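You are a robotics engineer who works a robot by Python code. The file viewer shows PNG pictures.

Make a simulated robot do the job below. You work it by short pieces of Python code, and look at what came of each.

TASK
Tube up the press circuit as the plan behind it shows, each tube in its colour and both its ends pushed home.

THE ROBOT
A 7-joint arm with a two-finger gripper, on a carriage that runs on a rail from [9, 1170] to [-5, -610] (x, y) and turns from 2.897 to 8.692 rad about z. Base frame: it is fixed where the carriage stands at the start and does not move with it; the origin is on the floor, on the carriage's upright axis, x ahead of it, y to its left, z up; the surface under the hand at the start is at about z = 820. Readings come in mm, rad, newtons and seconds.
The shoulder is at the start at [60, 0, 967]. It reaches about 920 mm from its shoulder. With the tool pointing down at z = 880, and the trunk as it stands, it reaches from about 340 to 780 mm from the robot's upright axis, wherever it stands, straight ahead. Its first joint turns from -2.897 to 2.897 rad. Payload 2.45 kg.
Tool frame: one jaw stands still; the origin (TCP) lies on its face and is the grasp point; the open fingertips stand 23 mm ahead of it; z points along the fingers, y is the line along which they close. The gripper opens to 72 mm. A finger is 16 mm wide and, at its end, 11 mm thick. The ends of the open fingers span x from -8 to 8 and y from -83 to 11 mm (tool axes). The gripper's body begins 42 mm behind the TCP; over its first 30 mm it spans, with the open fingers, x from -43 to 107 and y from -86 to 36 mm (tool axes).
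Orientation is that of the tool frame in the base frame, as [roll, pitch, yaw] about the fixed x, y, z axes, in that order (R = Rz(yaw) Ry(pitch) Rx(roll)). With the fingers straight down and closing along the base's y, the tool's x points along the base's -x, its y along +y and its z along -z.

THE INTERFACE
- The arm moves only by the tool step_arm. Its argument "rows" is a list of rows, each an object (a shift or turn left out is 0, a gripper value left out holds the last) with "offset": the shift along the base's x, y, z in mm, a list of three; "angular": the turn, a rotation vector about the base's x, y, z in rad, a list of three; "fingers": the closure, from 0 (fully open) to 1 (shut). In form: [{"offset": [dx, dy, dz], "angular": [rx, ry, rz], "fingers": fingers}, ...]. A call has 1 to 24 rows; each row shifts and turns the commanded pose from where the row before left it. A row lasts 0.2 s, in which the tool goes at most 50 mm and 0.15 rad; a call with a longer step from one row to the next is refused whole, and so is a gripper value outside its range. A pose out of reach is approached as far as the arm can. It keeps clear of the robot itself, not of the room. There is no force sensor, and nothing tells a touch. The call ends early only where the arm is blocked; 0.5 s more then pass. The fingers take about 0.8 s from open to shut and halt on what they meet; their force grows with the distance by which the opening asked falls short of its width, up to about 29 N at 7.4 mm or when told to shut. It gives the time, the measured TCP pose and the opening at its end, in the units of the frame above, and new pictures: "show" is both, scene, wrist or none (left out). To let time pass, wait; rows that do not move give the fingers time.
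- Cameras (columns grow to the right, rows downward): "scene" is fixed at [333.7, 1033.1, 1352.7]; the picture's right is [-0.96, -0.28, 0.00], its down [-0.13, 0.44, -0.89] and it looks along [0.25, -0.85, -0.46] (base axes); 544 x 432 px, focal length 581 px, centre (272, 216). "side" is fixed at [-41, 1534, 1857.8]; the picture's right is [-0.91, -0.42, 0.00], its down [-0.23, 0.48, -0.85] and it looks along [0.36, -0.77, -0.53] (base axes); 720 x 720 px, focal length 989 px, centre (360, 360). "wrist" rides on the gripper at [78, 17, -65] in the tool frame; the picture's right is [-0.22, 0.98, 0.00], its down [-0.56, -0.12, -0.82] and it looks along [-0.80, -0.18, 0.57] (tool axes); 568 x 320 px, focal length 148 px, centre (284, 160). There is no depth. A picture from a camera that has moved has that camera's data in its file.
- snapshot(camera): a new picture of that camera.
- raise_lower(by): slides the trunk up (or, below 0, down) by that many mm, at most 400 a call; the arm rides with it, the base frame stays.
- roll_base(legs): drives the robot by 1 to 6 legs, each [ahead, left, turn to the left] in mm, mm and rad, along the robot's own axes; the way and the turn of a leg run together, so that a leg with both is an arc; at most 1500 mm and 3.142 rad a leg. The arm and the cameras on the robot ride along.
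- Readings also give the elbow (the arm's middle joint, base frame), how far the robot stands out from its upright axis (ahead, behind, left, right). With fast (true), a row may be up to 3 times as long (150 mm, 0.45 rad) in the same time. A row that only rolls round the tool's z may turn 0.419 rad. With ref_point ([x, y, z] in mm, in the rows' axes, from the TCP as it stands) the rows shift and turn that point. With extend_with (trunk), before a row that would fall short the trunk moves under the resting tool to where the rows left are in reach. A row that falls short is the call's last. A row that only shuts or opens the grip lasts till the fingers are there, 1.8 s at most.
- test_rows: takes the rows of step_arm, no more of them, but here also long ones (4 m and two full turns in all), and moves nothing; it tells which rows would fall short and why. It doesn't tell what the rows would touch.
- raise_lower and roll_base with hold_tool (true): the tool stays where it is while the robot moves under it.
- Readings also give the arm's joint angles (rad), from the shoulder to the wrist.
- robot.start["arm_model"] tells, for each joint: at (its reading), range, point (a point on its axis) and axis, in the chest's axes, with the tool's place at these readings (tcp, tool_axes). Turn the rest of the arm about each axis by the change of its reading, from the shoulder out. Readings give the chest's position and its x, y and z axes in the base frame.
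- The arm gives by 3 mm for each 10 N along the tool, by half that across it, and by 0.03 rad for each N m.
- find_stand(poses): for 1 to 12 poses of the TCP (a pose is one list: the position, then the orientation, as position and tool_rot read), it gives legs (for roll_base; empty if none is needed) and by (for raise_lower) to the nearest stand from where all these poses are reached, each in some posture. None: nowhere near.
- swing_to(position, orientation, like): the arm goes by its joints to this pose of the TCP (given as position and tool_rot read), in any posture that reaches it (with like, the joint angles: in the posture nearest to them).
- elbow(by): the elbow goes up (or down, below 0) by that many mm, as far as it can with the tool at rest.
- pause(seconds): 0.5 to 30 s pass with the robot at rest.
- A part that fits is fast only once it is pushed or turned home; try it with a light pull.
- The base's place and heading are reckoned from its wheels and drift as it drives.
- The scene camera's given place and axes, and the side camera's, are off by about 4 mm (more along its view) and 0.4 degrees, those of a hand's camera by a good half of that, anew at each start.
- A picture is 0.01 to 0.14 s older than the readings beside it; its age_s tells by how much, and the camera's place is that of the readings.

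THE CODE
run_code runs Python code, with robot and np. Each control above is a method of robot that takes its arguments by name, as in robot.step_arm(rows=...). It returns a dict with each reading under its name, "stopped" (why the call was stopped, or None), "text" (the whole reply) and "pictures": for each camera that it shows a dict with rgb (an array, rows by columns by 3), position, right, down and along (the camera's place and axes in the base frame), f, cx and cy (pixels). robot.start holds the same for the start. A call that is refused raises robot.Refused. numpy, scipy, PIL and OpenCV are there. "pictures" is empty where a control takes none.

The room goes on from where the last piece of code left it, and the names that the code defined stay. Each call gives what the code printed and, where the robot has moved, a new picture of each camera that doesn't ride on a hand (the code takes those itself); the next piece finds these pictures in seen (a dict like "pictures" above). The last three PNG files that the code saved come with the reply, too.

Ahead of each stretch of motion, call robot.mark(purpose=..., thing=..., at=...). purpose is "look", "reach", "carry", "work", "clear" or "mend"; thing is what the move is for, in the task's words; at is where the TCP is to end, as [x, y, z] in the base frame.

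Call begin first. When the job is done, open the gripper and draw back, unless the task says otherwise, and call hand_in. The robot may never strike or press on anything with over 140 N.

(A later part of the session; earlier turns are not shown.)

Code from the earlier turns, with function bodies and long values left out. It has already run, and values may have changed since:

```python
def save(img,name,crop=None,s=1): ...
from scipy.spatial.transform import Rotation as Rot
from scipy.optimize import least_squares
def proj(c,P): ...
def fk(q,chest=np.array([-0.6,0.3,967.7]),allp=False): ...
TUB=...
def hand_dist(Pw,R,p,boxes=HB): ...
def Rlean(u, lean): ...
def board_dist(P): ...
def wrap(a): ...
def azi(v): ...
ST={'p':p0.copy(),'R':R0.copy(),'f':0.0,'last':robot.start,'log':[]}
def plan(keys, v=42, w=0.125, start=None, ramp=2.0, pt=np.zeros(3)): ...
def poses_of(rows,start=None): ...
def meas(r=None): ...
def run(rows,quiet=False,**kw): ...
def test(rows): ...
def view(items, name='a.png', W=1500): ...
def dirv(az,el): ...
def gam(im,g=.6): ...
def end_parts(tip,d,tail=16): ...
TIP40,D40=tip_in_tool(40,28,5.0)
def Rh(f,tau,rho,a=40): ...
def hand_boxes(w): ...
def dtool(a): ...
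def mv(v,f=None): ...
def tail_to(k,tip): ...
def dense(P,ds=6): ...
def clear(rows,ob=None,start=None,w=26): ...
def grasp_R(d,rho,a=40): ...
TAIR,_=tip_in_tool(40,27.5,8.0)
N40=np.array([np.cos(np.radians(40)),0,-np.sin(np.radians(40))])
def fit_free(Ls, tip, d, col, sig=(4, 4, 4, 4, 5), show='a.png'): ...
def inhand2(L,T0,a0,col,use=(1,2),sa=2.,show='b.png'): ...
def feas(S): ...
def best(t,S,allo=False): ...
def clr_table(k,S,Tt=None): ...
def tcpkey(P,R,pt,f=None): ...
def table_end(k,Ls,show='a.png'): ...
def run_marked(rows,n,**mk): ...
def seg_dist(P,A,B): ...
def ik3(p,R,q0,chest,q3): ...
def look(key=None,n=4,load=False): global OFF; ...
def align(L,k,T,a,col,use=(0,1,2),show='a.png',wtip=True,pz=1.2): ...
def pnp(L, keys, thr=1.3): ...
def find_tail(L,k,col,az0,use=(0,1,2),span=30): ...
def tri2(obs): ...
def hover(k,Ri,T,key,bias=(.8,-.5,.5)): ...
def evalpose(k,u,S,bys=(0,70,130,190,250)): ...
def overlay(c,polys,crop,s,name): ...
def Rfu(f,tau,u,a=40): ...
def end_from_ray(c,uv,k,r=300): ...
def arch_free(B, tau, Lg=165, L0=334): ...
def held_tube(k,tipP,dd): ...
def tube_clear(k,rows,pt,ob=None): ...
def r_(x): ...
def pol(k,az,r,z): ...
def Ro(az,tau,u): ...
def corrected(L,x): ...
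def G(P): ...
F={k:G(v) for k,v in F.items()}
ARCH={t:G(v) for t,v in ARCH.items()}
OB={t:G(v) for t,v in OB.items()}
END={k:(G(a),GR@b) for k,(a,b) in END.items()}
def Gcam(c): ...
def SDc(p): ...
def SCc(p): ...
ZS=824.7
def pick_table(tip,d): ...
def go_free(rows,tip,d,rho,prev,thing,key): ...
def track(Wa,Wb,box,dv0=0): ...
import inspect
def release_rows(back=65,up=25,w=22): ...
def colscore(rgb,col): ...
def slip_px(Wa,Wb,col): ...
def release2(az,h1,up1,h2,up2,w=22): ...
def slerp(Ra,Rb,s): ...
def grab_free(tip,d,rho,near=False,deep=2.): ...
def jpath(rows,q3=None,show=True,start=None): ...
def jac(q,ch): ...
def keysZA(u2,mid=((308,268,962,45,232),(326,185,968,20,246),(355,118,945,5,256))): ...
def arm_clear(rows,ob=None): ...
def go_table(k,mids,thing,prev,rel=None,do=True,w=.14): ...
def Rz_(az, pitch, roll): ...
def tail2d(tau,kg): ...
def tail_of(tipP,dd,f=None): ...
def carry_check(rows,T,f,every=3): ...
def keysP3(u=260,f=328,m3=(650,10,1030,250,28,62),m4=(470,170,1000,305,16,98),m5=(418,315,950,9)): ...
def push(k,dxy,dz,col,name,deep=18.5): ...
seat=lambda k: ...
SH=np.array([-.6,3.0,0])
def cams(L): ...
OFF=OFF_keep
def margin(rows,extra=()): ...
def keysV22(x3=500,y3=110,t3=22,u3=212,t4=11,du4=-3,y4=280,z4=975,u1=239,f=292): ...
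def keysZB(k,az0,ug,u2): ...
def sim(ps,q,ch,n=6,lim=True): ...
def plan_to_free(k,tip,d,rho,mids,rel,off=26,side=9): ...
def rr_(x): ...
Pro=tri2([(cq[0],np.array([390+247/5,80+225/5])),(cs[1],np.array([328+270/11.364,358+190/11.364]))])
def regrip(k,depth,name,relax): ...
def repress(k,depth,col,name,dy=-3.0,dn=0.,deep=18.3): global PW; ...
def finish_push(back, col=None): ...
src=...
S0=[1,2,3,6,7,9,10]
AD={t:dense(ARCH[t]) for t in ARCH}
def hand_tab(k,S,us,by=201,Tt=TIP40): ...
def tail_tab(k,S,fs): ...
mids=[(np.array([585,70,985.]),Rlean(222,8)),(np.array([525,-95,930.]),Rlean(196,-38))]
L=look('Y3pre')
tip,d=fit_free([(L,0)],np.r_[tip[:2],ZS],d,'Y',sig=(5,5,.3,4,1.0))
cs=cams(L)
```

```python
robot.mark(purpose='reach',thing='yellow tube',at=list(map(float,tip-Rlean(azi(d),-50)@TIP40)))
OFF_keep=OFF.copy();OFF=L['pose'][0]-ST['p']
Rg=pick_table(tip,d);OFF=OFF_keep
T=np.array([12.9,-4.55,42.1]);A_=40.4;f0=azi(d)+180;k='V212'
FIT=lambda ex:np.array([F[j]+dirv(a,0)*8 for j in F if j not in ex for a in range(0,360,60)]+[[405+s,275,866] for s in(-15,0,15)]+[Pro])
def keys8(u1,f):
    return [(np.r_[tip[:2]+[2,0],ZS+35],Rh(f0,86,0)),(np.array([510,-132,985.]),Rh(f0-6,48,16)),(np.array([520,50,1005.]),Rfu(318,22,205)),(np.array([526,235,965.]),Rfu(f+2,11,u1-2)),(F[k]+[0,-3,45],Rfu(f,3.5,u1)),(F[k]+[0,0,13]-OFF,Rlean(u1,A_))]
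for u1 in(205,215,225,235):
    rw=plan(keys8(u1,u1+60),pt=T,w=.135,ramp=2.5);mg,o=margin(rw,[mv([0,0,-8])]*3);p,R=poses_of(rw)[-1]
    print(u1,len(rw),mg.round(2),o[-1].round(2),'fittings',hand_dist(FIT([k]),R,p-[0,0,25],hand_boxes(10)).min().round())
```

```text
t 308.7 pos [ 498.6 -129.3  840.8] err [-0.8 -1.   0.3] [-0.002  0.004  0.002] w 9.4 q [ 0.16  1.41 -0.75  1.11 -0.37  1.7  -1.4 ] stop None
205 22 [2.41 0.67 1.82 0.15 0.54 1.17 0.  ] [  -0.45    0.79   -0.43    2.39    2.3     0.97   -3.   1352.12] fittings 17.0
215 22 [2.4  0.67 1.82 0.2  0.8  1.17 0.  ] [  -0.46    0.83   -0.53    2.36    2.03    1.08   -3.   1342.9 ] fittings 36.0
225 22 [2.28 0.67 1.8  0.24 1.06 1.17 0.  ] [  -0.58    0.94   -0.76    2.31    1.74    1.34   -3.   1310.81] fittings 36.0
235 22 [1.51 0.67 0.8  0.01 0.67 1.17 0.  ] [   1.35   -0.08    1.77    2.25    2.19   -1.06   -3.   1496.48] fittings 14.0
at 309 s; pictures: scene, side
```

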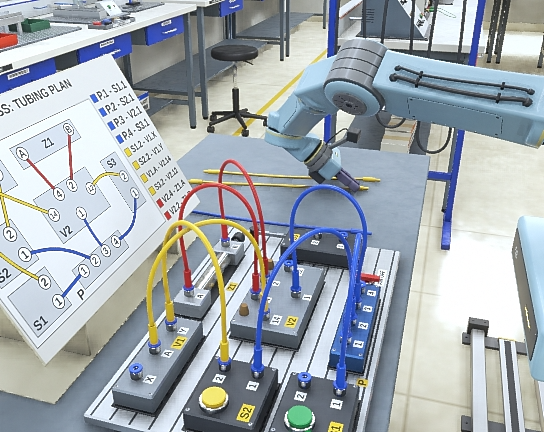

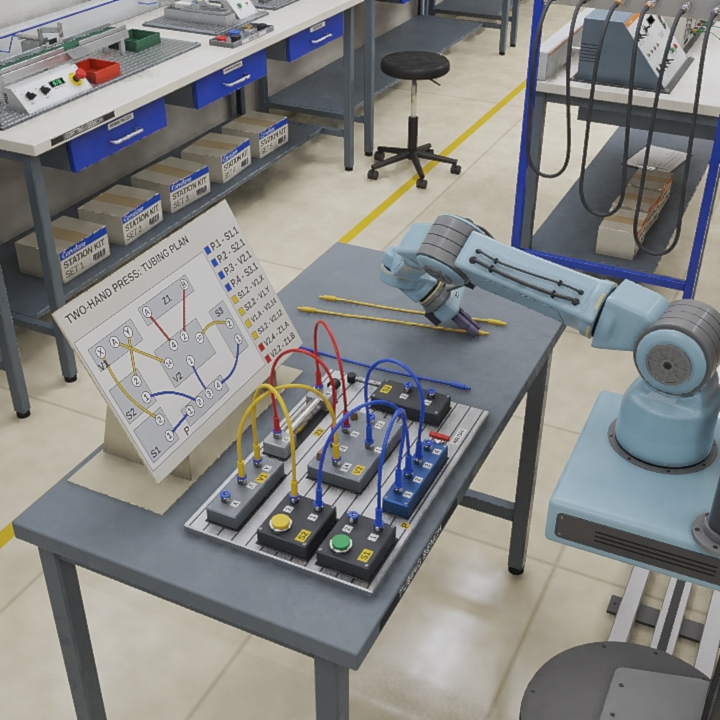

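```python
q0=np.array(ST['last']['joint angles']);ch=np.array(ST['last']['chest position']);print(ST['last']['elbow'])
def rest8(u1,fa,rho,u2,pe):
    tipf=pol('V212',fa,303,935);df=dirv(fa,-28);Rg=grasp_R(df,rho);R=pe[1];p=pe[0]-[0,0,23.5]
    kk=[(p+dirv(u1,0)*26+[0,0,14],R),(p+dirv(u1,0)*70+[0,0,42],R),(np.array([500,90,985.]),slerp(R,Rg,.6)),tcpkey(tipf+Rg@N40*28,Rg,TAIR),tcpkey(tipf,Rg,TAIR)]
    g=azi(F['S32']-F['V212']);m=lambda s:fa+wrap(g-fa)*s;ug=fa+rho
    kk+=[tcpkey(pol('V212',m(.1),262,958),Ro(m(.1),42,ug+(u2-ug)*.25),TAIR),tcpkey(pol('V212',m(.5),185,958),Ro(m(.5),18,ug+(u2-ug)*.65),TAIR),tcpkey(pol('V212',m(.92),128,930),Ro(m(.92),4,u2),TAIR),tcpkey(F['S32']-[0,0,12],Rlean(u2,40),TAIR)]
    return [mv([0,0,-8])]*3+plan(kk,start=(p,R,1.))
for u1 in(215,225):
    rw=plan(keys8(u1,u1+60),pt=T,w=.135,ramp=2.5);rw2=rw+rest8(u1,u1+68,-65,210,poses_of(rw)[-1]);ps=[(ST['p'],ST['R'])]+poses_of(rw2);q=q0.copy()
    for q3 in(-.75,-.5,-.25,0.):
        q=ik3(ST['p'],ST['R'],q,ch,q3);o=sim(ps,q,ch,n=4)
        print(u1,q3,'elbow',fk(q,ch,True)[2][3].round(),'at V212',o[len(rw)+2].round(2),'end',o[-1].round(2),'q7min',o[:,6].min().round(2),'zmin',o[5:,7].min().round(),'step',abs(np.diff(o[:,:7],axis=0)).max().round(2))
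```

```text
[456.8, 113.4, 1126.0]
215 -0.75 elbow [ 459.  116. 1128.] at V212 [  -0.46    0.83   -0.53    2.36    2.03    1.08   -3.   1343.07] end [  -0.73    1.48   -1.38    2.39    1.44    2.23   -3.   1122.31] q7min -3.0 zmin 1122.0 step 0.67
215 -0.5 elbow [ 448.   84. 1152.] at V212 [  -0.46    0.83   -0.52    2.36    2.03    1.08   -3.   1343.31] end [  -0.7     1.46   -1.34    2.39    1.45    2.19   -3.   1128.36] q7min -3.0 zmin 1037.0 step 2.24
215 -0.25 elbow [ 433.   50. 1166.] at V212 [   0.84    1.27    1.17    2.36    0.94   -0.88   -1.54 1197.  ] end [   1.14    1.26    1.16    2.39    0.92   -0.73   -1.75 1201.14] q7min -2.17 zmin 1197.0 step 0.34
215 0.0 elbow [ 416.   15. 1170.] at V212 [   0.66    1.      0.87    2.36    0.49   -0.65   -1.05 1291.63] end [   1.      1.04    0.92    2.39    0.48   -0.54   -1.29 1277.87] q7min -1.64 zmin 1278.0 step 0.2
225 -0.75 elbow [ 459.  116. 1128.] at V212 [  -0.57    0.93   -0.74    2.31    1.74    1.32   -3.   1313.85] end [   1.11    1.19    1.09    2.39    0.81   -0.66   -1.64 1226.5 ] q7min -3.0 zmin 1226.0 step 2.07
225 -0.5 elbow [ 448.   84. 1152.] at V212 [  -0.58    0.93   -0.75    2.31    1.74    1.33   -3.   1311.91] end [   0.83    0.89    0.69    2.39    0.01   -0.51   -0.74 1324.12] q7min -3.0 zmin 1291.0 step 2.35
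225 -0.25 elbow [ 433.   50. 1166.] at V212 [   0.85    1.21    1.12    2.31    0.9    -0.62   -1.78 1218.43] end [   1.13    1.23    1.13    2.39    0.88   -0.7    -1.7  1212.36] q7min -2.25 zmin 1212.0 step 0.27
225 0.0 elbow [ 416.   15. 1170.] at V212 [   0.69    0.99    0.86    2.31    0.34   -0.44   -1.18 1292.88] end [   0.99    1.03    0.91    2.39    0.46   -0.54   -1.26 1280.97] q7min -1.69 zmin 1281.0 step 0.17
at 309 s; pictures: none, as the robot has not moved
```

```python
u1=220;f=282
robot.mark(purpose='carry',thing='yellow tube to V2.12',at=list(map(float,F[k]+[0,0,13]-Rlean(u1,A_)@T)))
run(plan(keys8(u1,f)[:1],pt=T,v=30,ramp=1))
q=np.array(ST['last']['joint angles']);zs=[]
for q3 in np.arange(-.7,.3,.1):
    q=ik3(ST['p'],ST['R'],q,ch,q3);zs.append(fk(q,ch,True)[2][3][2])
print(np.round(zs),ST['last']['elbow'])
r=robot.elbow(by=float(max(zs)-zs[0]+12));ST['last']=r;print(r['stopped'],r['time_s'],r['elbow'],r['joint angles'],np.array(r['position'])-ST['p'])
rows=plan(keys8(u1,f)[1:],pt=T,w=.135,ramp=2.5);clear(rows,w=10);arm_clear(rows+[mv([0,0,-8])]*3);test(rows);carry_check(rows,T,f)
```

```text
t 309.7 pos [ 500.3 -129.1  880.8] err [0.8 0.7 1.1] [ 0.004 -0.002  0.002] w 9.4 q [ 0.15  1.3  -0.74  1.2  -0.34  1.65 -1.41] stop None
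[1176. 1186. 1194. 1201. 1206. 1210. 1212. 1213. 1212. 1210.] [454.6, 117.6, 1170.5]
None 311.1 [427.2, 61.6, 1205.3] [0.346, 1.196, -0.302, 1.199, -0.742, 1.667, -1.141] [-0.52692595  0.29851867  0.43436603]
21 rows; clearance {1: (144, 20), 7: (110, 20), 6: (206, 20), 2: (116, 20), 9: (75, 20), 3: (50, 20), 10: (40, 20), 'board': 186, 'zmin': 860}
forearm clearance {1: (157, 23), 7: (157, 23), 6: (255, 20), 2: (129, 23), 9: (124, 23), 3: (78, 20), 10: (93, 23)} q end [-0.48  0.85 -0.59  2.34  1.9   1.15 -3.  ] limit margin [1.9  0.89 1.64 0.22 0.84 1.21 0.  ] elbow z min 1214.0 max step 0.68
test: every row is in reach
1 tip [ 471. -142.  884.] end [733. -85. 635.] hand 13 arm 57 board 220 tubes 347 [ 0.37  1.12 -0.27  1.23 -0.7   1.63 -1.17]
4 tip [ 500. -138.  961.] end [797. -82. 772.] hand 13 arm 58 board 217 tubes 337 [ 0.5   0.89 -0.13  1.28 -0.53  1.55 -1.32]
7 tip [ 513. -114.  992.] end [ 833. -111.  872.] hand 13 arm 58 board 245 tubes 353 [ 0.67  0.75  0.03  1.42 -0.23  1.38 -1.42]
10 tip [ 518.   -8. 1003.] end [ 810. -151.  942.] hand 12 arm 56 board 257 tubes 277 [ 0.8   0.59  0.25  1.79  0.24  1.03 -1.53]
13 tip [ 522.  113. 1000.] end [ 714. -149.  973.] hand 11 arm 50 board 245 tubes 174 [ 0.89  0.52  0.53  2.13  0.79  0.63 -1.8 ]
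16 tip [526. 227. 968.] end [615. -83. 974.] hand 10 arm 34 board 226 tubes 94 [ 0.94  0.72  0.93  2.3   1.91  0.16 -2.82]
19 tip [528. 285. 896.] end [593. -21. 959.] hand 10 arm 29 board 187 tubes 43 [-0.26  0.68 -0.32  2.34  1.95  0.89 -3.  ]
20 tip [528. 285. 888.] end [593. -20. 955.] hand 10 arm 29 board 183 tubes 43 [-0.35  0.72 -0.42  2.35  1.94  0.96 -3.  ]
at 311 s; pictures: scene, side
```

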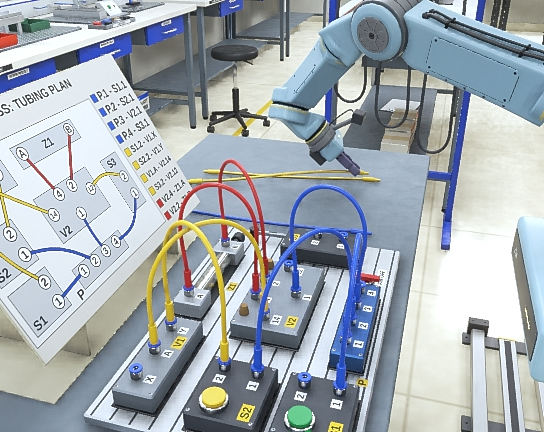

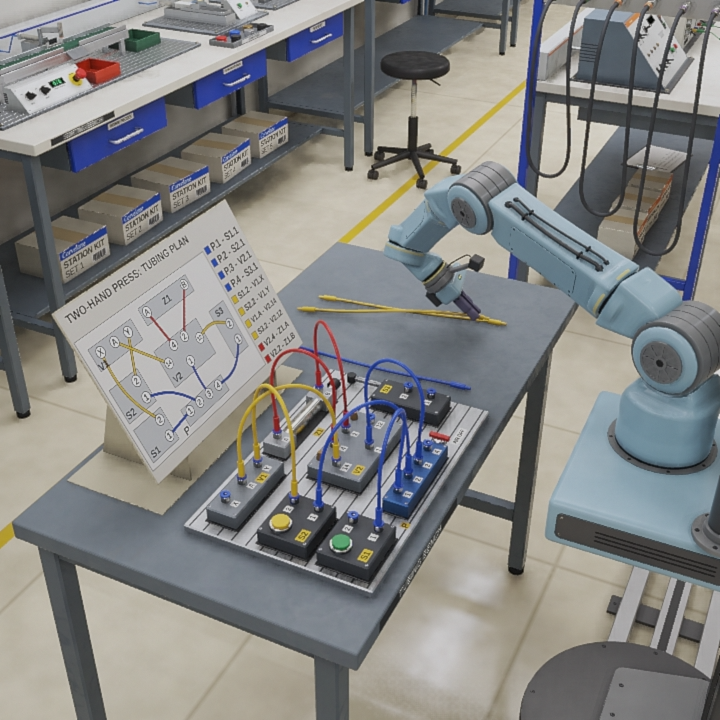

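```python
q0=np.array(ST['last']['joint angles']);ch=np.array(ST['last']['chest position'])
def keys8b(u1,f,p3,f3,t3,u3,p4,t4,du4):
    return [(np.array([510,-132,985.]),Rh(f0-6,48,16)),(np.array(p3,float),Rfu(f3,t3,u3)),(np.array(p4,float),Rfu(f+2,t4,u1+du4)),(F[k]+[0,-3,45],Rfu(f,3.5,u1)),(F[k]+[0,0,13]-OFF,Rlean(u1,A_))]
qs=[ik3(ST['p'],ST['R'],q0,ch,q0[2]+e) for e in(-.12,0)]
res=[]
import itertools
for p3,t3,u3,p4,t4,du4 in itertools.product(([470,0,990],[540,30,1005]),(12,22),(205,232),([500,200,945],[526,235,965]),(6,),(-10,6,18)):
    rw=plan(keys8b(220,282,p3,312,t3,u3,p4,t4,du4),pt=T,w=.135,ramp=2.5)+[mv([0,0,-8])]*3;ps=[(ST['p'],ST['R'])]+poses_of(rw)
    oo=[sim(ps,q,ch,n=3) for q in qs];res.append((round(min(o[:,6].min() for o in oo),2),p3,t3,u3,p4,du4,len(rw),[o[-1,2].round(2) for o in oo],oo[1][:,6].min().round(2)))
for r_1 in sorted(res,key=lambda r:(-r[0],-r[-1]))[:10]:print(r_1)
```

```text
(np.float64(-2.58), [540, 30, 1005], 12, 205, [500, 200, 945], 18, 26, [np.float64(1.26), np.float64(1.16)], np.float64(-2.19))
(np.float64(-3.0), [540, 30, 1005], 12, 205, [526, 235, 965], -10, 25, [np.float64(-0.59), np.float64(1.16)], np.float64(-1.97))
(np.float64(-3.0), [540, 30, 1005], 12, 205, [526, 235, 965], 6, 24, [np.float64(-0.58), np.float64(1.16)], np.float64(-2.08))
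(np.float64(-3.0), [540, 30, 1005], 12, 205, [526, 235, 965], 18, 26, [np.float64(-0.58), np.float64(1.15)], np.float64(-2.09))
(np.float64(-3.0), [540, 30, 1005], 12, 205, [500, 200, 945], -10, 25, [np.float64(-0.58), np.float64(1.19)], np.float64(-2.11))
(np.float64(-3.0), [470, 0, 990], 12, 205, [526, 235, 965], 18, 26, [np.float64(-0.59), np.float64(1.18)], np.float64(-2.16))
(np.float64(-3.0), [540, 30, 1005], 12, 205, [500, 200, 945], 6, 24, [np.float64(-0.59), np.float64(1.18)], np.float64(-2.17))
(np.float64(-3.0), [540, 30, 1005], 22, 205, [526, 235, 965], 18, 26, [np.float64(-0.59), np.float64(1.18)], np.float64(-2.19))
(np.float64(-3.0), [540, 30, 1005], 12, 232, [500, 200, 945], -10, 26, [np.float64(-0.59), np.float64(1.42)], np.float64(-2.2))
(np.float64(-3.0), [540, 30, 1005], 12, 232, [526, 235, 965], 18, 27, [np.float64(-0.58), np.float64(1.18)], np.float64(-2.2))
at 311 s; pictures: none, as the robot has not moved
```

```python
r1=plan([(np.array([512,-125,990.]),Rh(f0-8,44,20))],pt=T,w=.135,ramp=2);pa=poses_of(r1)[-1];qa=sim([(ST['p'],ST['R'])]+poses_of(r1),q0,ch)[-1,:7]
for Pb,Rb in((np.array([522,215,985.]),Rfu(286,13,220)),(np.array([520,150,995.]),Rfu(292,15,216))):
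  for q3 in(.85,1.0):
    pb=Pb-Rb@T;qb=ik3(pb,Rb,np.array([.8,.7,q3,2.3,.3,-.2,-1.2]),ch,q3);print('target',qb.round(2))
    for s in np.linspace(0,1,6):
        p,R=fk(qa+(qb-qa)*s,ch);dd=R@dtool(A_);P=tail_of(p+R@T,dd)
        print('  ',(p+R@T).round(),'f',int(azi(-dd)),'tau',int(np.degrees(np.arccos(-dd[2]))),'end',P[-1].round())
    r2=plan([(F[k]+[0,-3,45],Rfu(f,3.5,u1)),(F[k]+[0,0,-12],Rlean(u1,A_))],pt=T,start=(pb,Rb,1.));o=sim([(pb,Rb)]+poses_of(r2,(pb,Rb)),qb,ch);print('   then',o[-1].round(2),o[:,6].min().round(2),abs(np.diff(o[:,:7],axis=0)).max().round(2))
```

```text
target [ 0.94  0.64  0.85  2.27  1.24  0.33 -2.26]
   [ 512. -125.  990.] f 4 tau 44 end [ 828. -102.  857.]
   [547. -37. 970.] f 354 tau 29 end [870. -69. 893.]
   [571.  45. 972.] f 331 tau 19 end [ 856. -112.  937.]
   [578. 115. 982.] f 300 tau 16 end [ 744. -164.  963.]
   [563. 171. 988.] f 283 tau 15 end [ 640. -144.  974.]
   [522. 215. 985.] f 287 tau 12 end [620. -93. 983.]
   then [  -0.49    0.85   -0.59    2.34    1.9     1.16   -3.   1333.97] -3.0 0.56
target [ 1.04  0.73  1.    2.27  1.06  0.19 -2.03]
   [ 512. -125.  990.] f 4 tau 44 end [ 828. -102.  857.]
   [546. -42. 961.] f 355 tau 30 end [869. -66. 881.]
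   [569.  40. 957.] f 334 tau 20 end [864. -98. 919.]
   [575. 111. 967.] f 306 tau 16 end [ 769. -149.  947.]
   [561. 170. 979.] f 288 tau 15 end [ 663. -137.  965.]
   [522. 215. 985.] f 287 tau 12 end [620. -93. 983.]
   then [   0.85    1.25    1.16    2.34    0.93   -0.76   -1.67 1202.42] -2.04 0.29
target [ 1.08  0.64  0.85  2.2   0.79  0.44 -1.88]
   [ 512. -125.  990.] f 4 tau 44 end [ 828. -102.  857.]
   [531. -63. 970.] f 356 tau 33 end [854. -82. 880.]
   [545.   0. 968.] f 342 tau 24 end [ 855. -100.  914.]
   [550.  58. 976.] f 321 tau 19 end [ 806. -143.  946.]
   [543. 108. 987.] f 302 tau 16 end [ 719. -164.  968.]
   [520. 150. 995.] f 293 tau 14 end [ 649. -147.  983.]
   then [   0.83    1.22    1.12    2.34    0.88   -0.72   -1.61 1216.32] -1.9 0.26
target [ 1.18  0.72  1.    2.2   0.53  0.34 -1.59]
   [ 512. -125.  990.] f 4 tau 44 end [ 828. -102.  857.]
   [527. -68. 961.] f 357 tau 34 end [850. -80. 865.]
   [539.  -7. 952.] f 346 tau 26 end [855. -84. 890.]
   [544.  52. 960.] f 329 tau 20 end [ 823. -115.  923.]
   [538. 105. 976.] f 309 tau 17 end [ 746. -144.  954.]
   [520. 150. 995.] f 293 tau 14 end [ 649. -147.  983.]
   then [   0.76    1.09    0.99    2.34    0.66   -0.61   -1.38 1259.1 ] -1.58 0.18
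at 311 s; pictures: none, as the robot has not moved
```

```python
run(plan([(np.array([515,-122,1005.]),Rh(f0-8,42,22))],pt=T,w=.135,ramp=2))
Pb,Rb=np.array([520,150,1000.]),Rfu(292,15,216);pb=Pb-Rb@T;qb=ik3(pb,Rb,np.array([1.18,.72,1.,2.2,.53,.34,-1.59]),ch,1.02)
def swing(p,R,q):
    r=robot.swing_to(position=list(map(float,p)),orientation=list(map(float,Rot.from_matrix(R).as_euler('xyz'))),like=list(map(float,q)))
    ST['last']=r;ST['p'],ST['R']=np.array(p),R;pm,Rm=meas();print('swing',r['stopped'],r['time_s'],r['joint angles'],(pm-p).round(1),Rot.from_matrix(Rm@R.T).as_rotvec().round(3))
    if r['stopped']:raise RuntimeError(r['text'])
swing(pb,Rb,qb)
rows=plan([(np.array([527,255,955.]),Rfu(f+2,8,u1-1)),(F[k]+[0,-2,40],Rfu(f,3,u1)),(F[k]+[0,0,13]-OFF,Rlean(u1,A_))],pt=T,ramp=2);clear(rows,w=10);arm_clear(rows+[mv([0,0,-8])]*3)
mg,o=margin(rows,[mv([0,0,-8])]*3);assert mg.min()>.1
if 'every' in test(rows):
    run(rows);L=look('V212h')
    T1,nn=inhand2(L,T,A_,'Y',use=(),show=None)
    x=pnp(L,['V212','P4','S31','S32'],thr=2.)
    D=align(L,k,T1,A_,'Y')
    p,R=corrected(L,x)['pose'];print('pnp only',(F[k]-p-R@T1).round(2))
```

```text
t 313.4 pos [ 530.8 -122.6 1048.3] err [1.7 0.6 1.4] [ 0.004 -0.001  0.001] w 8.9 q [ 0.68  0.77  0.04  1.34 -0.31  1.48 -1.49] stop None
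swing None 316.3 [1.19, 0.716, 1.009, 2.19, 0.504, 0.351, -1.559] [0.6 0.5 0.1] [ 0.003  0.003 -0.   ]
7 rows; clearance {1: (144, 6), 7: (110, 6), 6: (206, 6), 2: (116, 6), 9: (76, 6), 3: (50, 6), 10: (40, 6), 'board': 186, 'zmin': 904}
forearm clearance {1: (157, 9), 7: (157, 9), 6: (255, 6), 2: (129, 9), 9: (124, 9), 3: (78, 6), 10: (93, 9)} q end [ 0.76  1.09  0.98  2.34  0.65 -0.6  -1.37] limit margin [1.69 0.97 1.47 0.22 2.17 2.26 1.45] elbow z min 1262.0 max step 0.19
test: every row is in reach
t 318.6 pos [512.8 279.7 927.8] err [ 0.6  2.5 -1. ] [ 0.003  0.004 -0.   ] w 9.4 q [ 0.75  1.    0.98  2.34  0.64 -0.52 -1.34] stop None
pic pose err [ 0.2  1.7 -2.4] OFF [-0.4  0.5 -0.4]
wrist tip px [271.63  96.58] [-0.07 -1.47] 0.36
wrist only: along, depth [ 1.59 -0.51] [13.54 -4.75 43.64]
pnp ['V212'] hand shift [-0.18 -0.1  -0.49] [-0.  0. -0.] sd [1.63 0.9  0.81] res [-0. -0.]
cam 0 cap shift [0.09 0.6 ] 0.8 tip shift [0.04 0.02] [0.05 0.11] 0.32
cam 1 cap shift [0. 0.] 0.0 tip shift [ 5.47 -2.06] [0.25 0.47] 1.58
cam 2 cap shift [0. 0.] 0.0 tip shift [1.24 2.42] [0.23 0.44] 2.0
correction [ 2.74  1.46 -0.5 ] sd [0.24 0.22 0.32] res [-0.2 -0.8  6.  -1.9 -4.6  3.9] tip->hole [  1.86   0.27 -11.02]
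tile 0 origin (240, 63) scale 8.333 at (0, 0)
tile 1 origin (351, 392) scale 12.5 at (500, 0)
tile 2 origin (263, 232) scale 9.615 at (1000, 0)
pnp only [ -0.7   -1.1  -10.03]
at 319 s; pictures: scene, side, a.png
```

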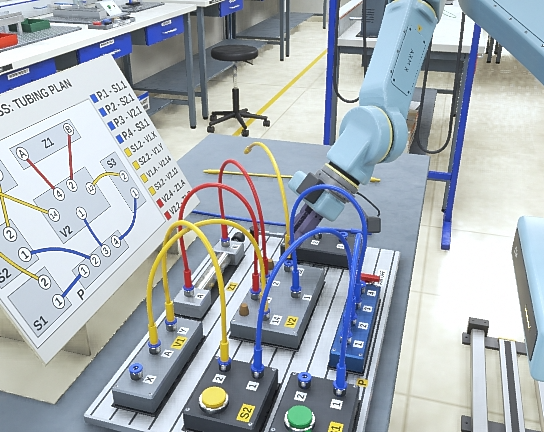

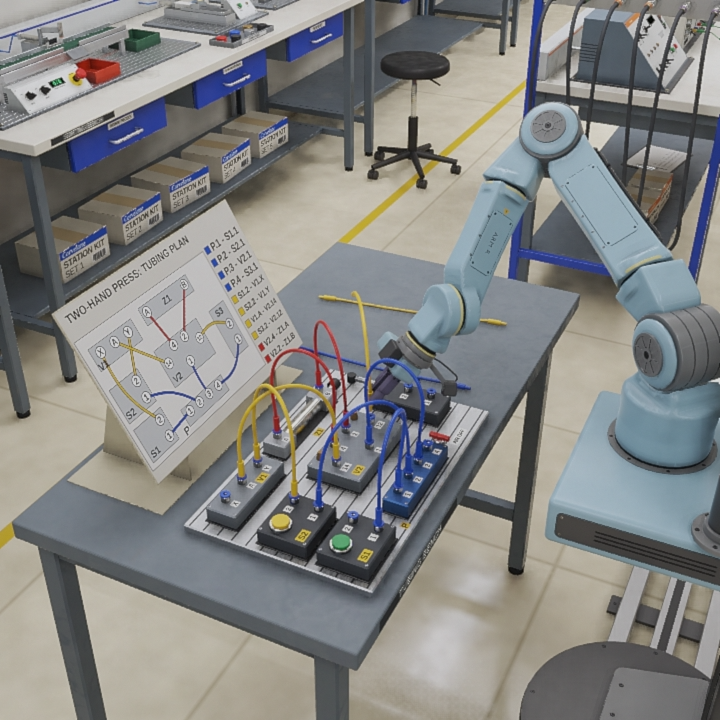

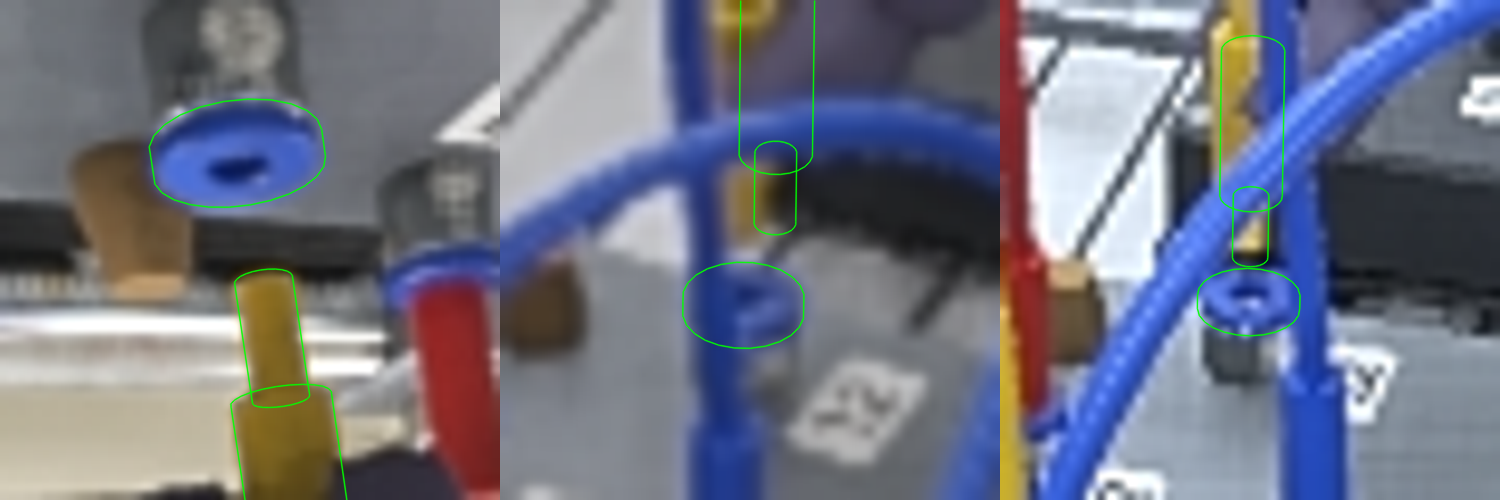

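```python
p,R=L['pose'];t_=p+R@T1;cs=cams(L);print((F[k]-t_).round(2))
view([(c,F[k]+[0,0,10],h,[],[F[k],t_]) for c,h in zip(cs[1:],(12,14))],'a.png')
view([(c,F[k]+[0,0,22],h,end_parts(t_,R@dtool(A_)),[F[k],t_]) for c,h in zip(cs[1:],(24,26))],'b.png')
x=pnp(L,['V212','P4','S31','S32','ZB','V22','V24','V21'],thr=3.)
save(gam(L['W']['rgb']),'c.png',s=2)
```

```text
[ -0.88  -1.2  -10.52]
tile 0 origin (359, 399) scale 29.167 at (0, 0)
tile 1 origin (275, 243) scale 25.0 at (700, 0)
tile 0 origin (347, 381) scale 14.583 at (0, 0)
tile 1 origin (263, 225) scale 13.462 at (700, 0)
pnp ['V212', 'ZB', 'V22', 'V24', 'V21'] hand shift [-0.39 -0.02 -0.5 ] [ 0.0014 -0.0054  0.004 ] sd [0.35 0.35 0.25] res [-0.2 -0.2  0.3  0.1  0.1  0.2  0.   0.8 -0.1 -0.6]
at 319 s; pictures: a.png, b.png, c.png
```

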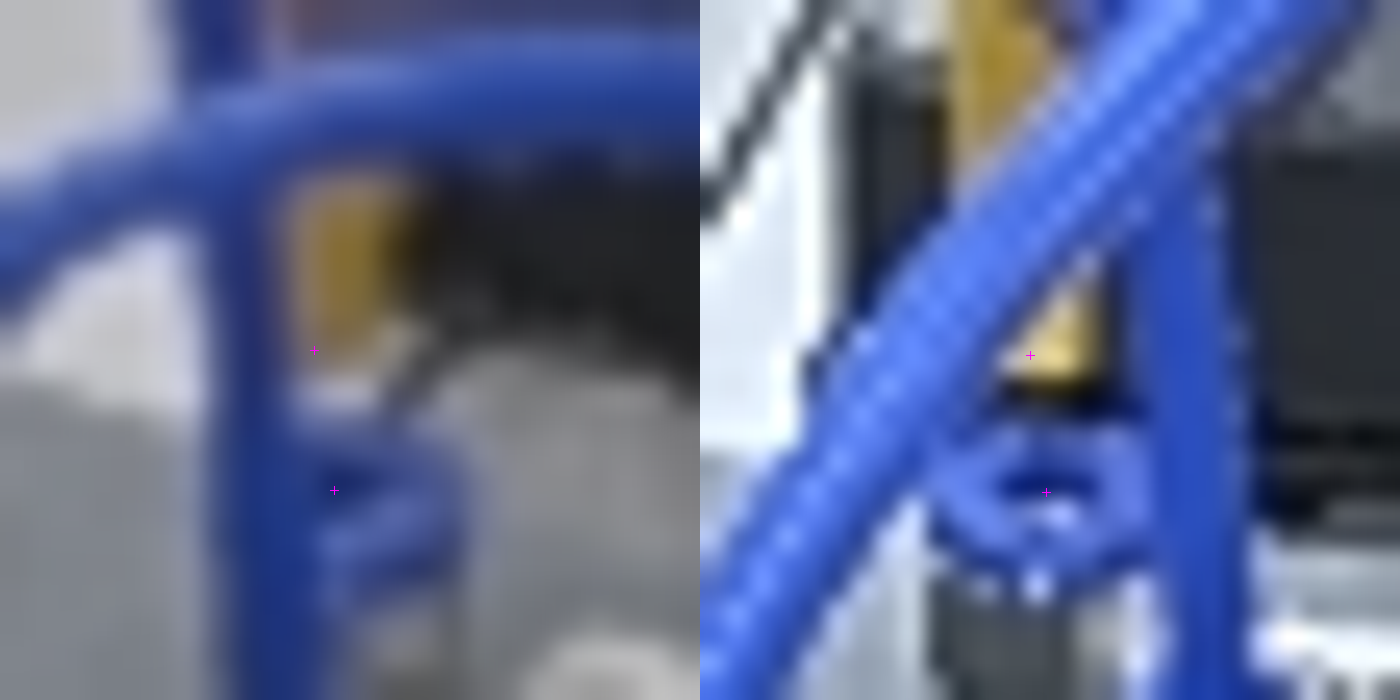

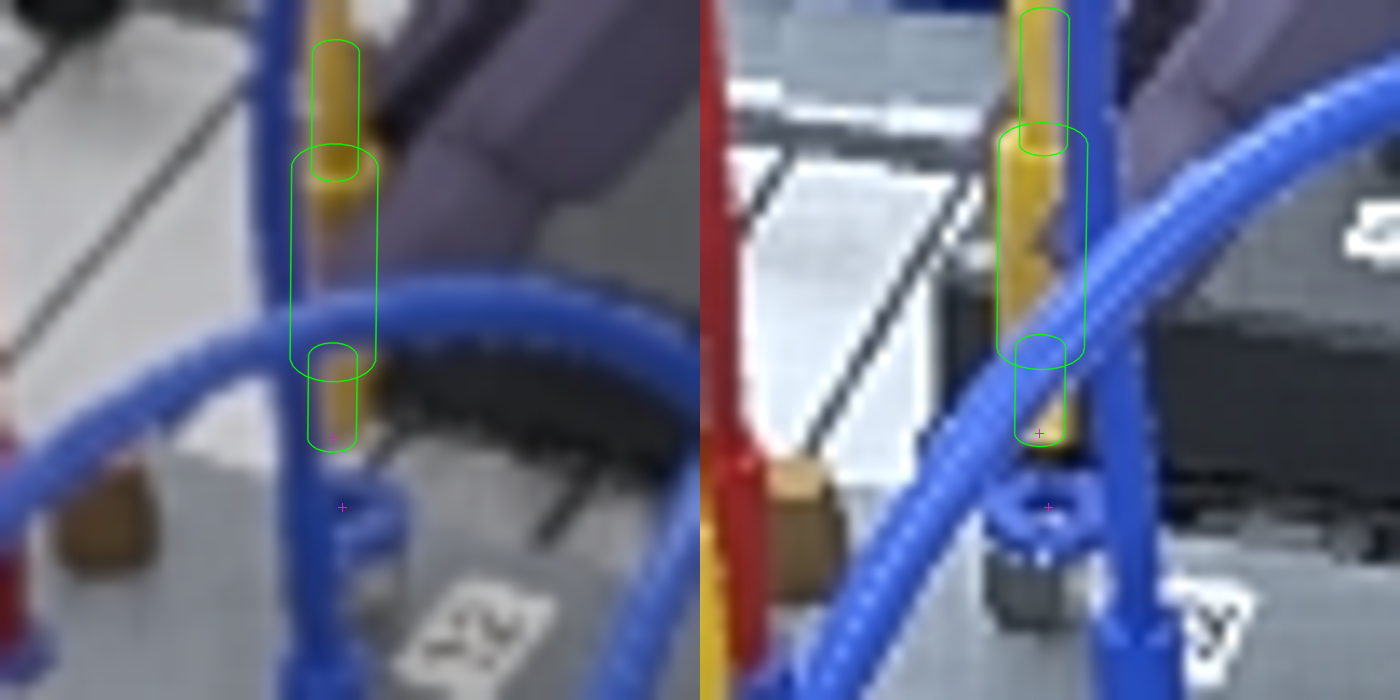

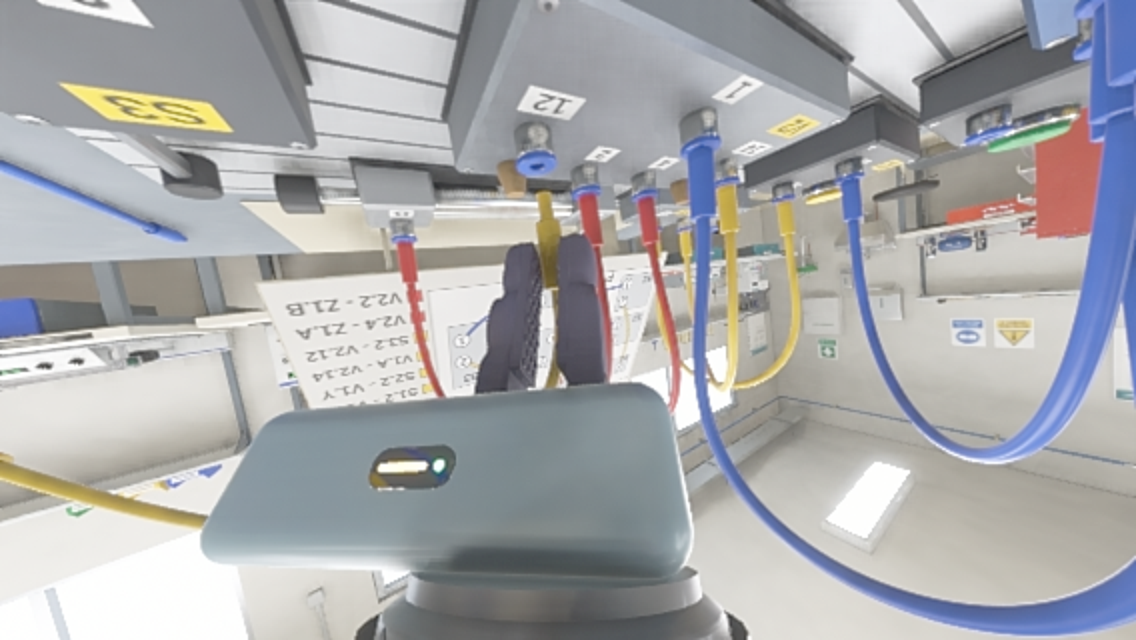

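```python
T=T1.copy()
push('V212',(0,-.7),10.2,'Y','yellow tube in V2.12',deep=18.)
L=look('V212s',load=True);cs=cams(L)
view([(cs[0],np.array([272.,112]),30),(cs[1],np.array([357.,305]),30),(cs[2],np.array([255.,158]),30)],'a.png')
```

```text
t 320.4 pos [511.4 277.5 912.5] err [-0.8  1.   0.9] [ 0.003 -0.004  0.003] w 8.7 q [ 0.76  1.04  0.97  2.34  0.61 -0.56 -1.33] stop None
depth after 7 mm: 5.8
pressed: depth 12.3 give 5.7 slip px 0.1 None
Traceback (most recent call last):
  File "code170", line 2, in <module>
    push('V212',(0,-.7),10.2,'Y','yellow tube in V2.12',deep=18.)
    ~~~~^^^^^^^^^^^^^^^^^^^^^^^^^^^^^^^^^^^^^^^^^^^^^^^^^^^^^^^^^
RuntimeError: slipped or little force; still pressing
at 322 s; pictures: scene, side, b.png
```

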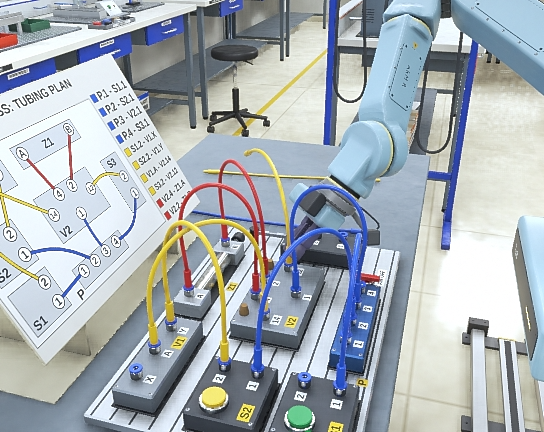

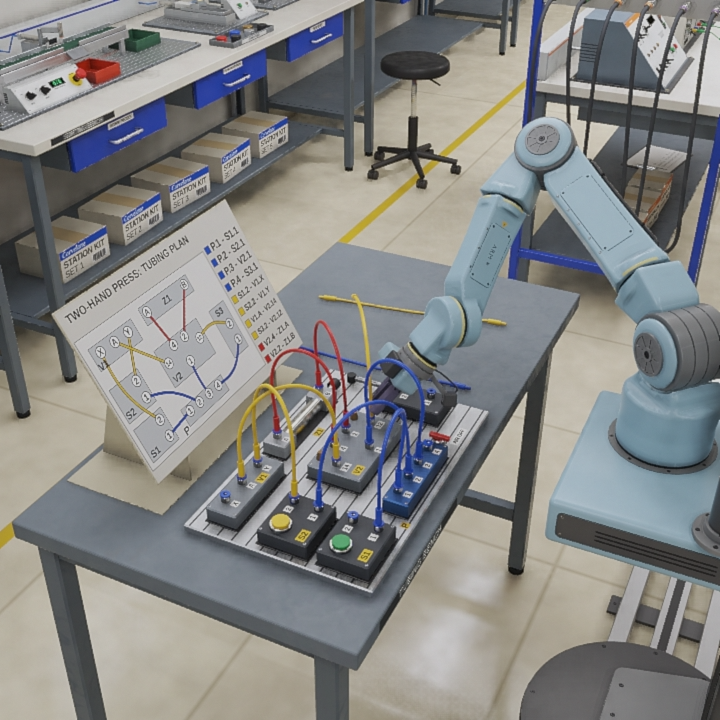

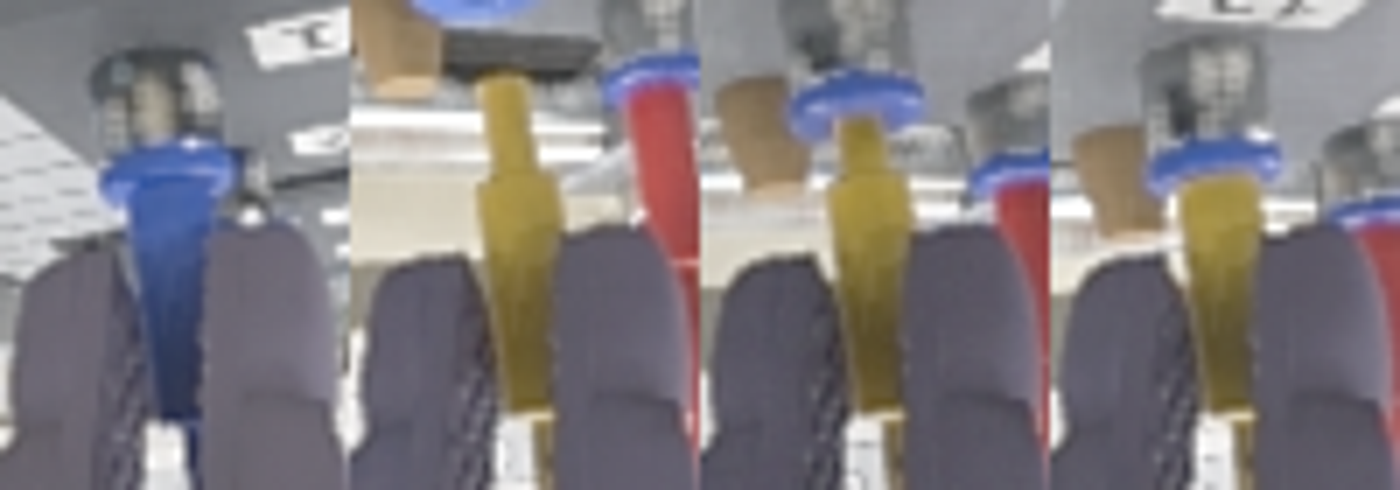

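```python
finish_push(18-10.8,'Y')
L=look('V212s',load=True);cs=cams(L)
view([(cs[0],np.array([30.,262]),60),(cs[1],np.array([357.,305]),30),(cs[2],np.array([255.,158]),30)],'a.png')
```

```text
creep px 0.0 w 8.7
t 323.6 pos [513.1 277.8 906.4] err [ 0.9  1.3 -3.9] [-0.004  0.01   0.   ] w 8.7 q [ 0.75  1.06  0.96  2.34  0.63 -0.57 -1.35] stop None
pulled: collar moved px (array([-0.03, -0.12]), 0.91)
pic pose err [-0.5  0.6 -3.7] OFF [-0.4  0.5 -0.4]
tile 0 origin (-30, 202) scale 4.167 at (0, 0)
tile 1 origin (327, 275) scale 8.333 at (500, 0)
tile 2 origin (225, 128) scale 8.333 at (1000, 0)
at 324 s; pictures: scene, side, b.png, a.png
```

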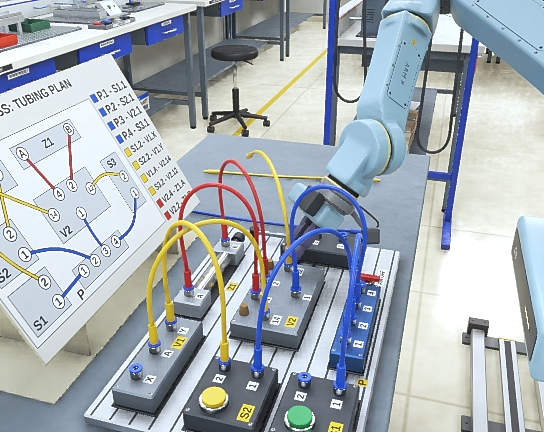

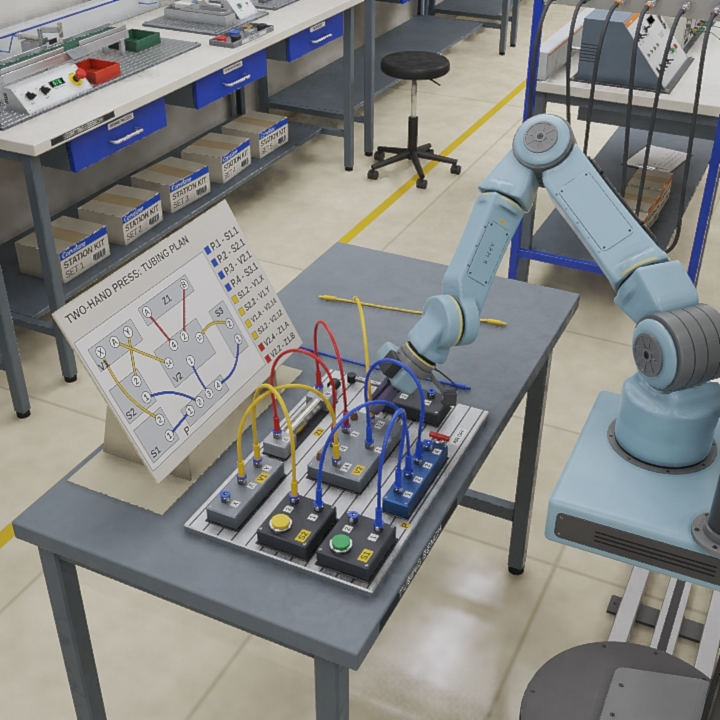

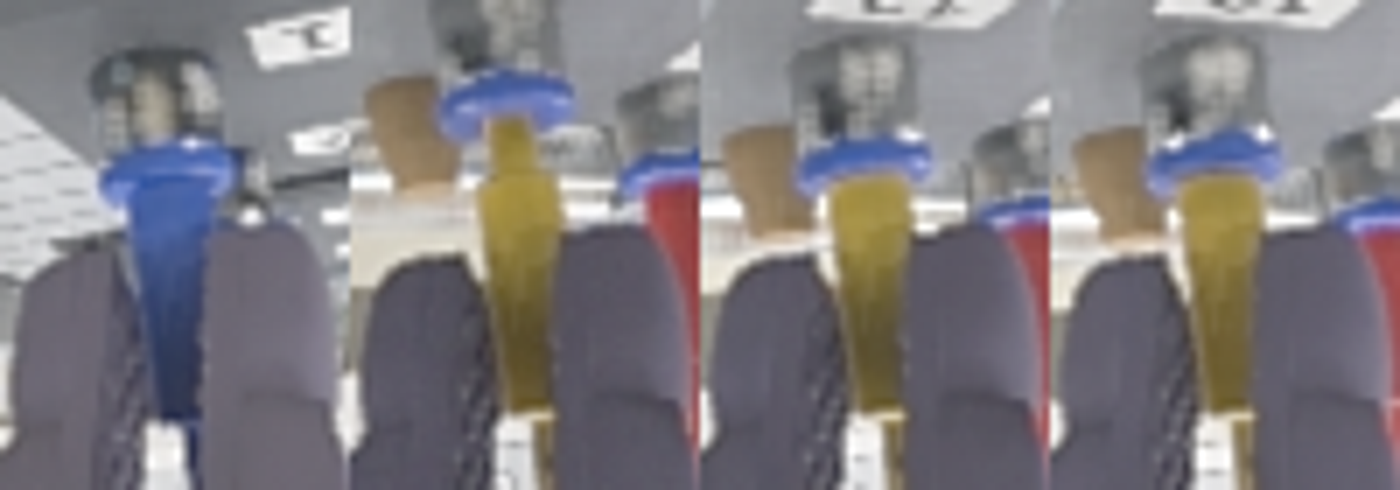

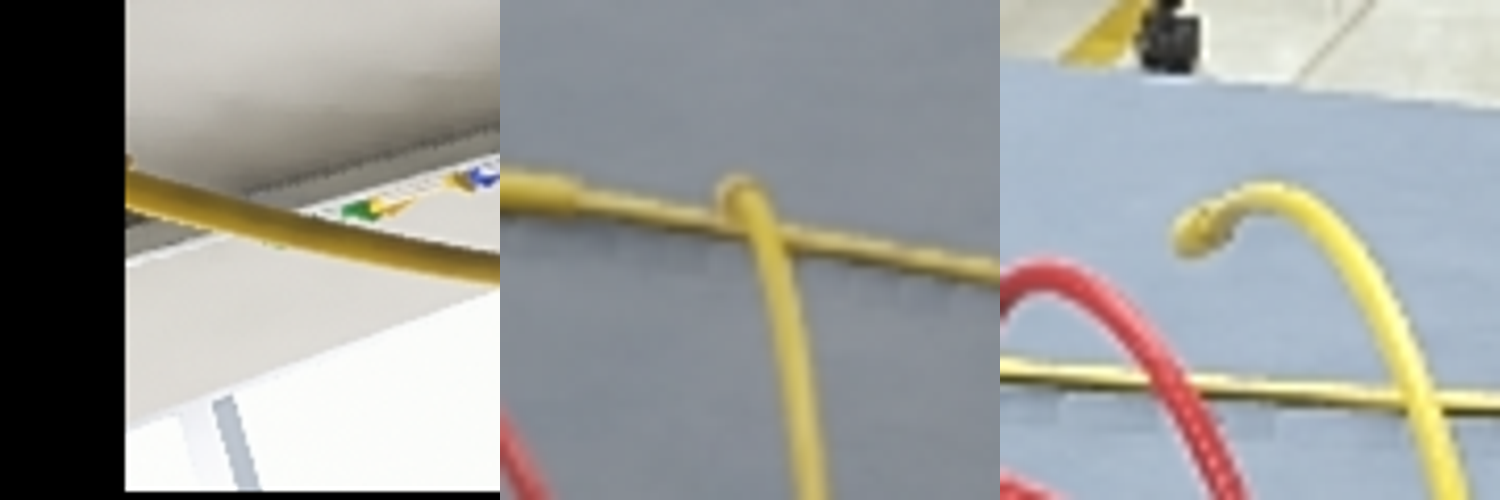

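```python
def rr_(x):
    dd=dirv(x[3],x[4]);t=x[:3];m=t-24.75*dd
    return np.r_[(proj(cs[0],t-38*dd)[0]-[-2,245.5])/1.5,proj(cs[1],m)[0]-[355.8,299.1],proj(cs[2],m)[0]-[249.4,155.6],(x[3]-azi(t-F['V212']))/1.,(x[4]+28)/2]
s=least_squares(rr_,np.r_[pol('V212',295,300,940),295,-28]);print(s.x.round(1),s.fun.round(1));tip,d=s.x[:3],dirv(*s.x[3:]);print(np.linalg.norm((tip-F['V212'])[:2]))
OB['tail']=tail_to('V212',tip);p,R=L['pose'];print('tail-hand',hand_dist(OB['tail'][10:],R,p,hand_boxes(10)).min()-3)
def keys2nd(k,k2,az0,ug,u2,z=15,r0=262):
    g=azi(F[k2]-F[k]);sp=np.linalg.norm((F[k2]-F[k])[:2]);m=lambda s:az0+wrap(g-az0)*s
    return [(pol(k,m(.1),r0,958),Ro(m(.1),42,ug+(u2-ug)*.25)),(pol(k,m(.5),(r0+sp)/2-5,958),Ro(m(.5),18,ug+(u2-ug)*.65)),(pol(k,m(.92),sp+10,930),Ro(m(.92),4,u2)),(F[k2]+[0,0,z]-OFF,Rlean(u2,40))]
for rho in(-55,-70):
    Rg=grasp_R(d,rho)
    rows,ok=plan_to_free('V212',tip,d,rho,[(np.array([505,100,985.]),slerp(ST['R'],Rg,.6))],(225,26,14,45,42),off=26)
    pe=poses_of(rows)[-1]
    for u2 in(200,215,230,245):
        rw=plan([(tip,Rg)]+keys2nd('V212','S32',azi(d),azi(d)+rho,u2,-12),pt=TAIR,start=pe+(1.,));mg,o=margin(rows+rw);p,R=poses_of(rows+rw)[-1]
        print('  rho',rho,'u2',u2,mg.round(2),o[-1].round(2),o[:,7].min().round(),'fittings',hand_dist(FIT(['S32']),R,p,hand_boxes(10)).min().round())
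```

```text
[681.3  30.1 938.1 301.  -28.1] [ 0.  -0.2  0.1 -0.1  0.1 -0.2  0.  -0.1]
297.65426848093665
tail-hand 13.774267053053354
13 rows; clearance {1: (145, 0), 7: (121, 0), 6: (224, 0), 2: (115, 0), 9: (92, 0), 3: (56, 0), 10: (59, 0), 'tail': (13, 0), 'board': 141, 'zmin': 892}
forearm clearance {1: (155, 2), 7: (156, 2), 6: (257, 2), 2: (127, 2), 9: (124, 2), 3: (81, 2), 10: (93, 0), 'tail': (49, 0)} q end [ 0.59  0.76  0.39  2.01  0.42 -0.48 -2.09] limit margin [1.82 0.99 1.51 0.06 2.24 2.27 0.92] elbow z min 1270.0 max step 0.14
test: every row is in reach
tail [0, 0, 3, 6, 30, 63, 81, 84, 84, 83, 82, 79, 71, 53, 34, 21, 18]
  rho -55 u2 200 [1.82 0.97 1.51 0.06 2.06 2.08 0.91] [   1.      1.09    0.99    2.43    0.66   -0.78   -1.19 1262.43] 1262.0 fittings 26.0
  rho -55 u2 215 [1.78 0.95 1.51 0.06 2.07 2.27 0.91] [   1.08    1.11    1.01    2.36    0.68   -0.49   -1.64 1253.85] 1254.0 fittings 23.0
  rho -55 u2 230 [1.81 0.99 1.51 0.06 2.02 2.27 0.86] [   1.06    1.05    0.93    2.27    0.81   -0.14   -2.14 1273.57] 1270.0 fittings 21.0
  rho -55 u2 245 [1.82 0.99 1.51 0.06 2.1  2.27 0.54] [   0.87    0.91    0.66    2.16    0.76    0.3    -2.46 1315.83] 1270.0 fittings 20.0
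13 rows; clearance {1: (145, 0), 7: (121, 0), 6: (223, 0), 2: (115, 0), 9: (91, 0), 3: (56, 0), 10: (58, 0), 'tail': (13, 0), 'board': 141, 'zmin': 892}
forearm clearance {1: (155, 2), 7: (156, 2), 6: (257, 2), 2: (127, 2), 9: (124, 2), 3: (81, 2), 10: (93, 0), 'tail': (49, 0)} q end [ 0.75  0.87  0.6   2.09  0.45 -0.84 -1.87] limit margin [1.81 0.99 1.51 0.06 2.24 2.03 1.13] elbow z min 1270.0 max step 0.11
test: every row is in reach
tail [0, 0, 3, 6, 29, 61, 80, 85, 86, 85, 84, 83, 75, 58, 38, 22, 18]
  rho -70 u2 200 [1.81 0.97 1.51 0.06 2.06 2.03 1.11] [   1.      1.09    0.99    2.43    0.66   -0.78   -1.19 1262.4 ] 1262.0 fittings 26.0
  rho -70 u2 215 [1.79 0.96 1.51 0.06 2.11 2.03 1.09] [   1.07    1.1     1.      2.36    0.65   -0.47   -1.61 1258.17] 1258.0 fittings 23.0
  rho -70 u2 230 [1.81 0.99 1.51 0.06 2.11 2.03 0.94] [   1.05    1.04    0.92    2.27    0.72   -0.13   -2.06 1276.49] 1270.0 fittings 21.0
  rho -70 u2 245 [1.81 0.99 1.51 0.06 2.18 2.03 0.63] [   0.9     0.93    0.69    2.16    0.68    0.28   -2.38 1311.3 ] 1270.0 fittings 20.0
at 324 s; pictures: scene, side
```

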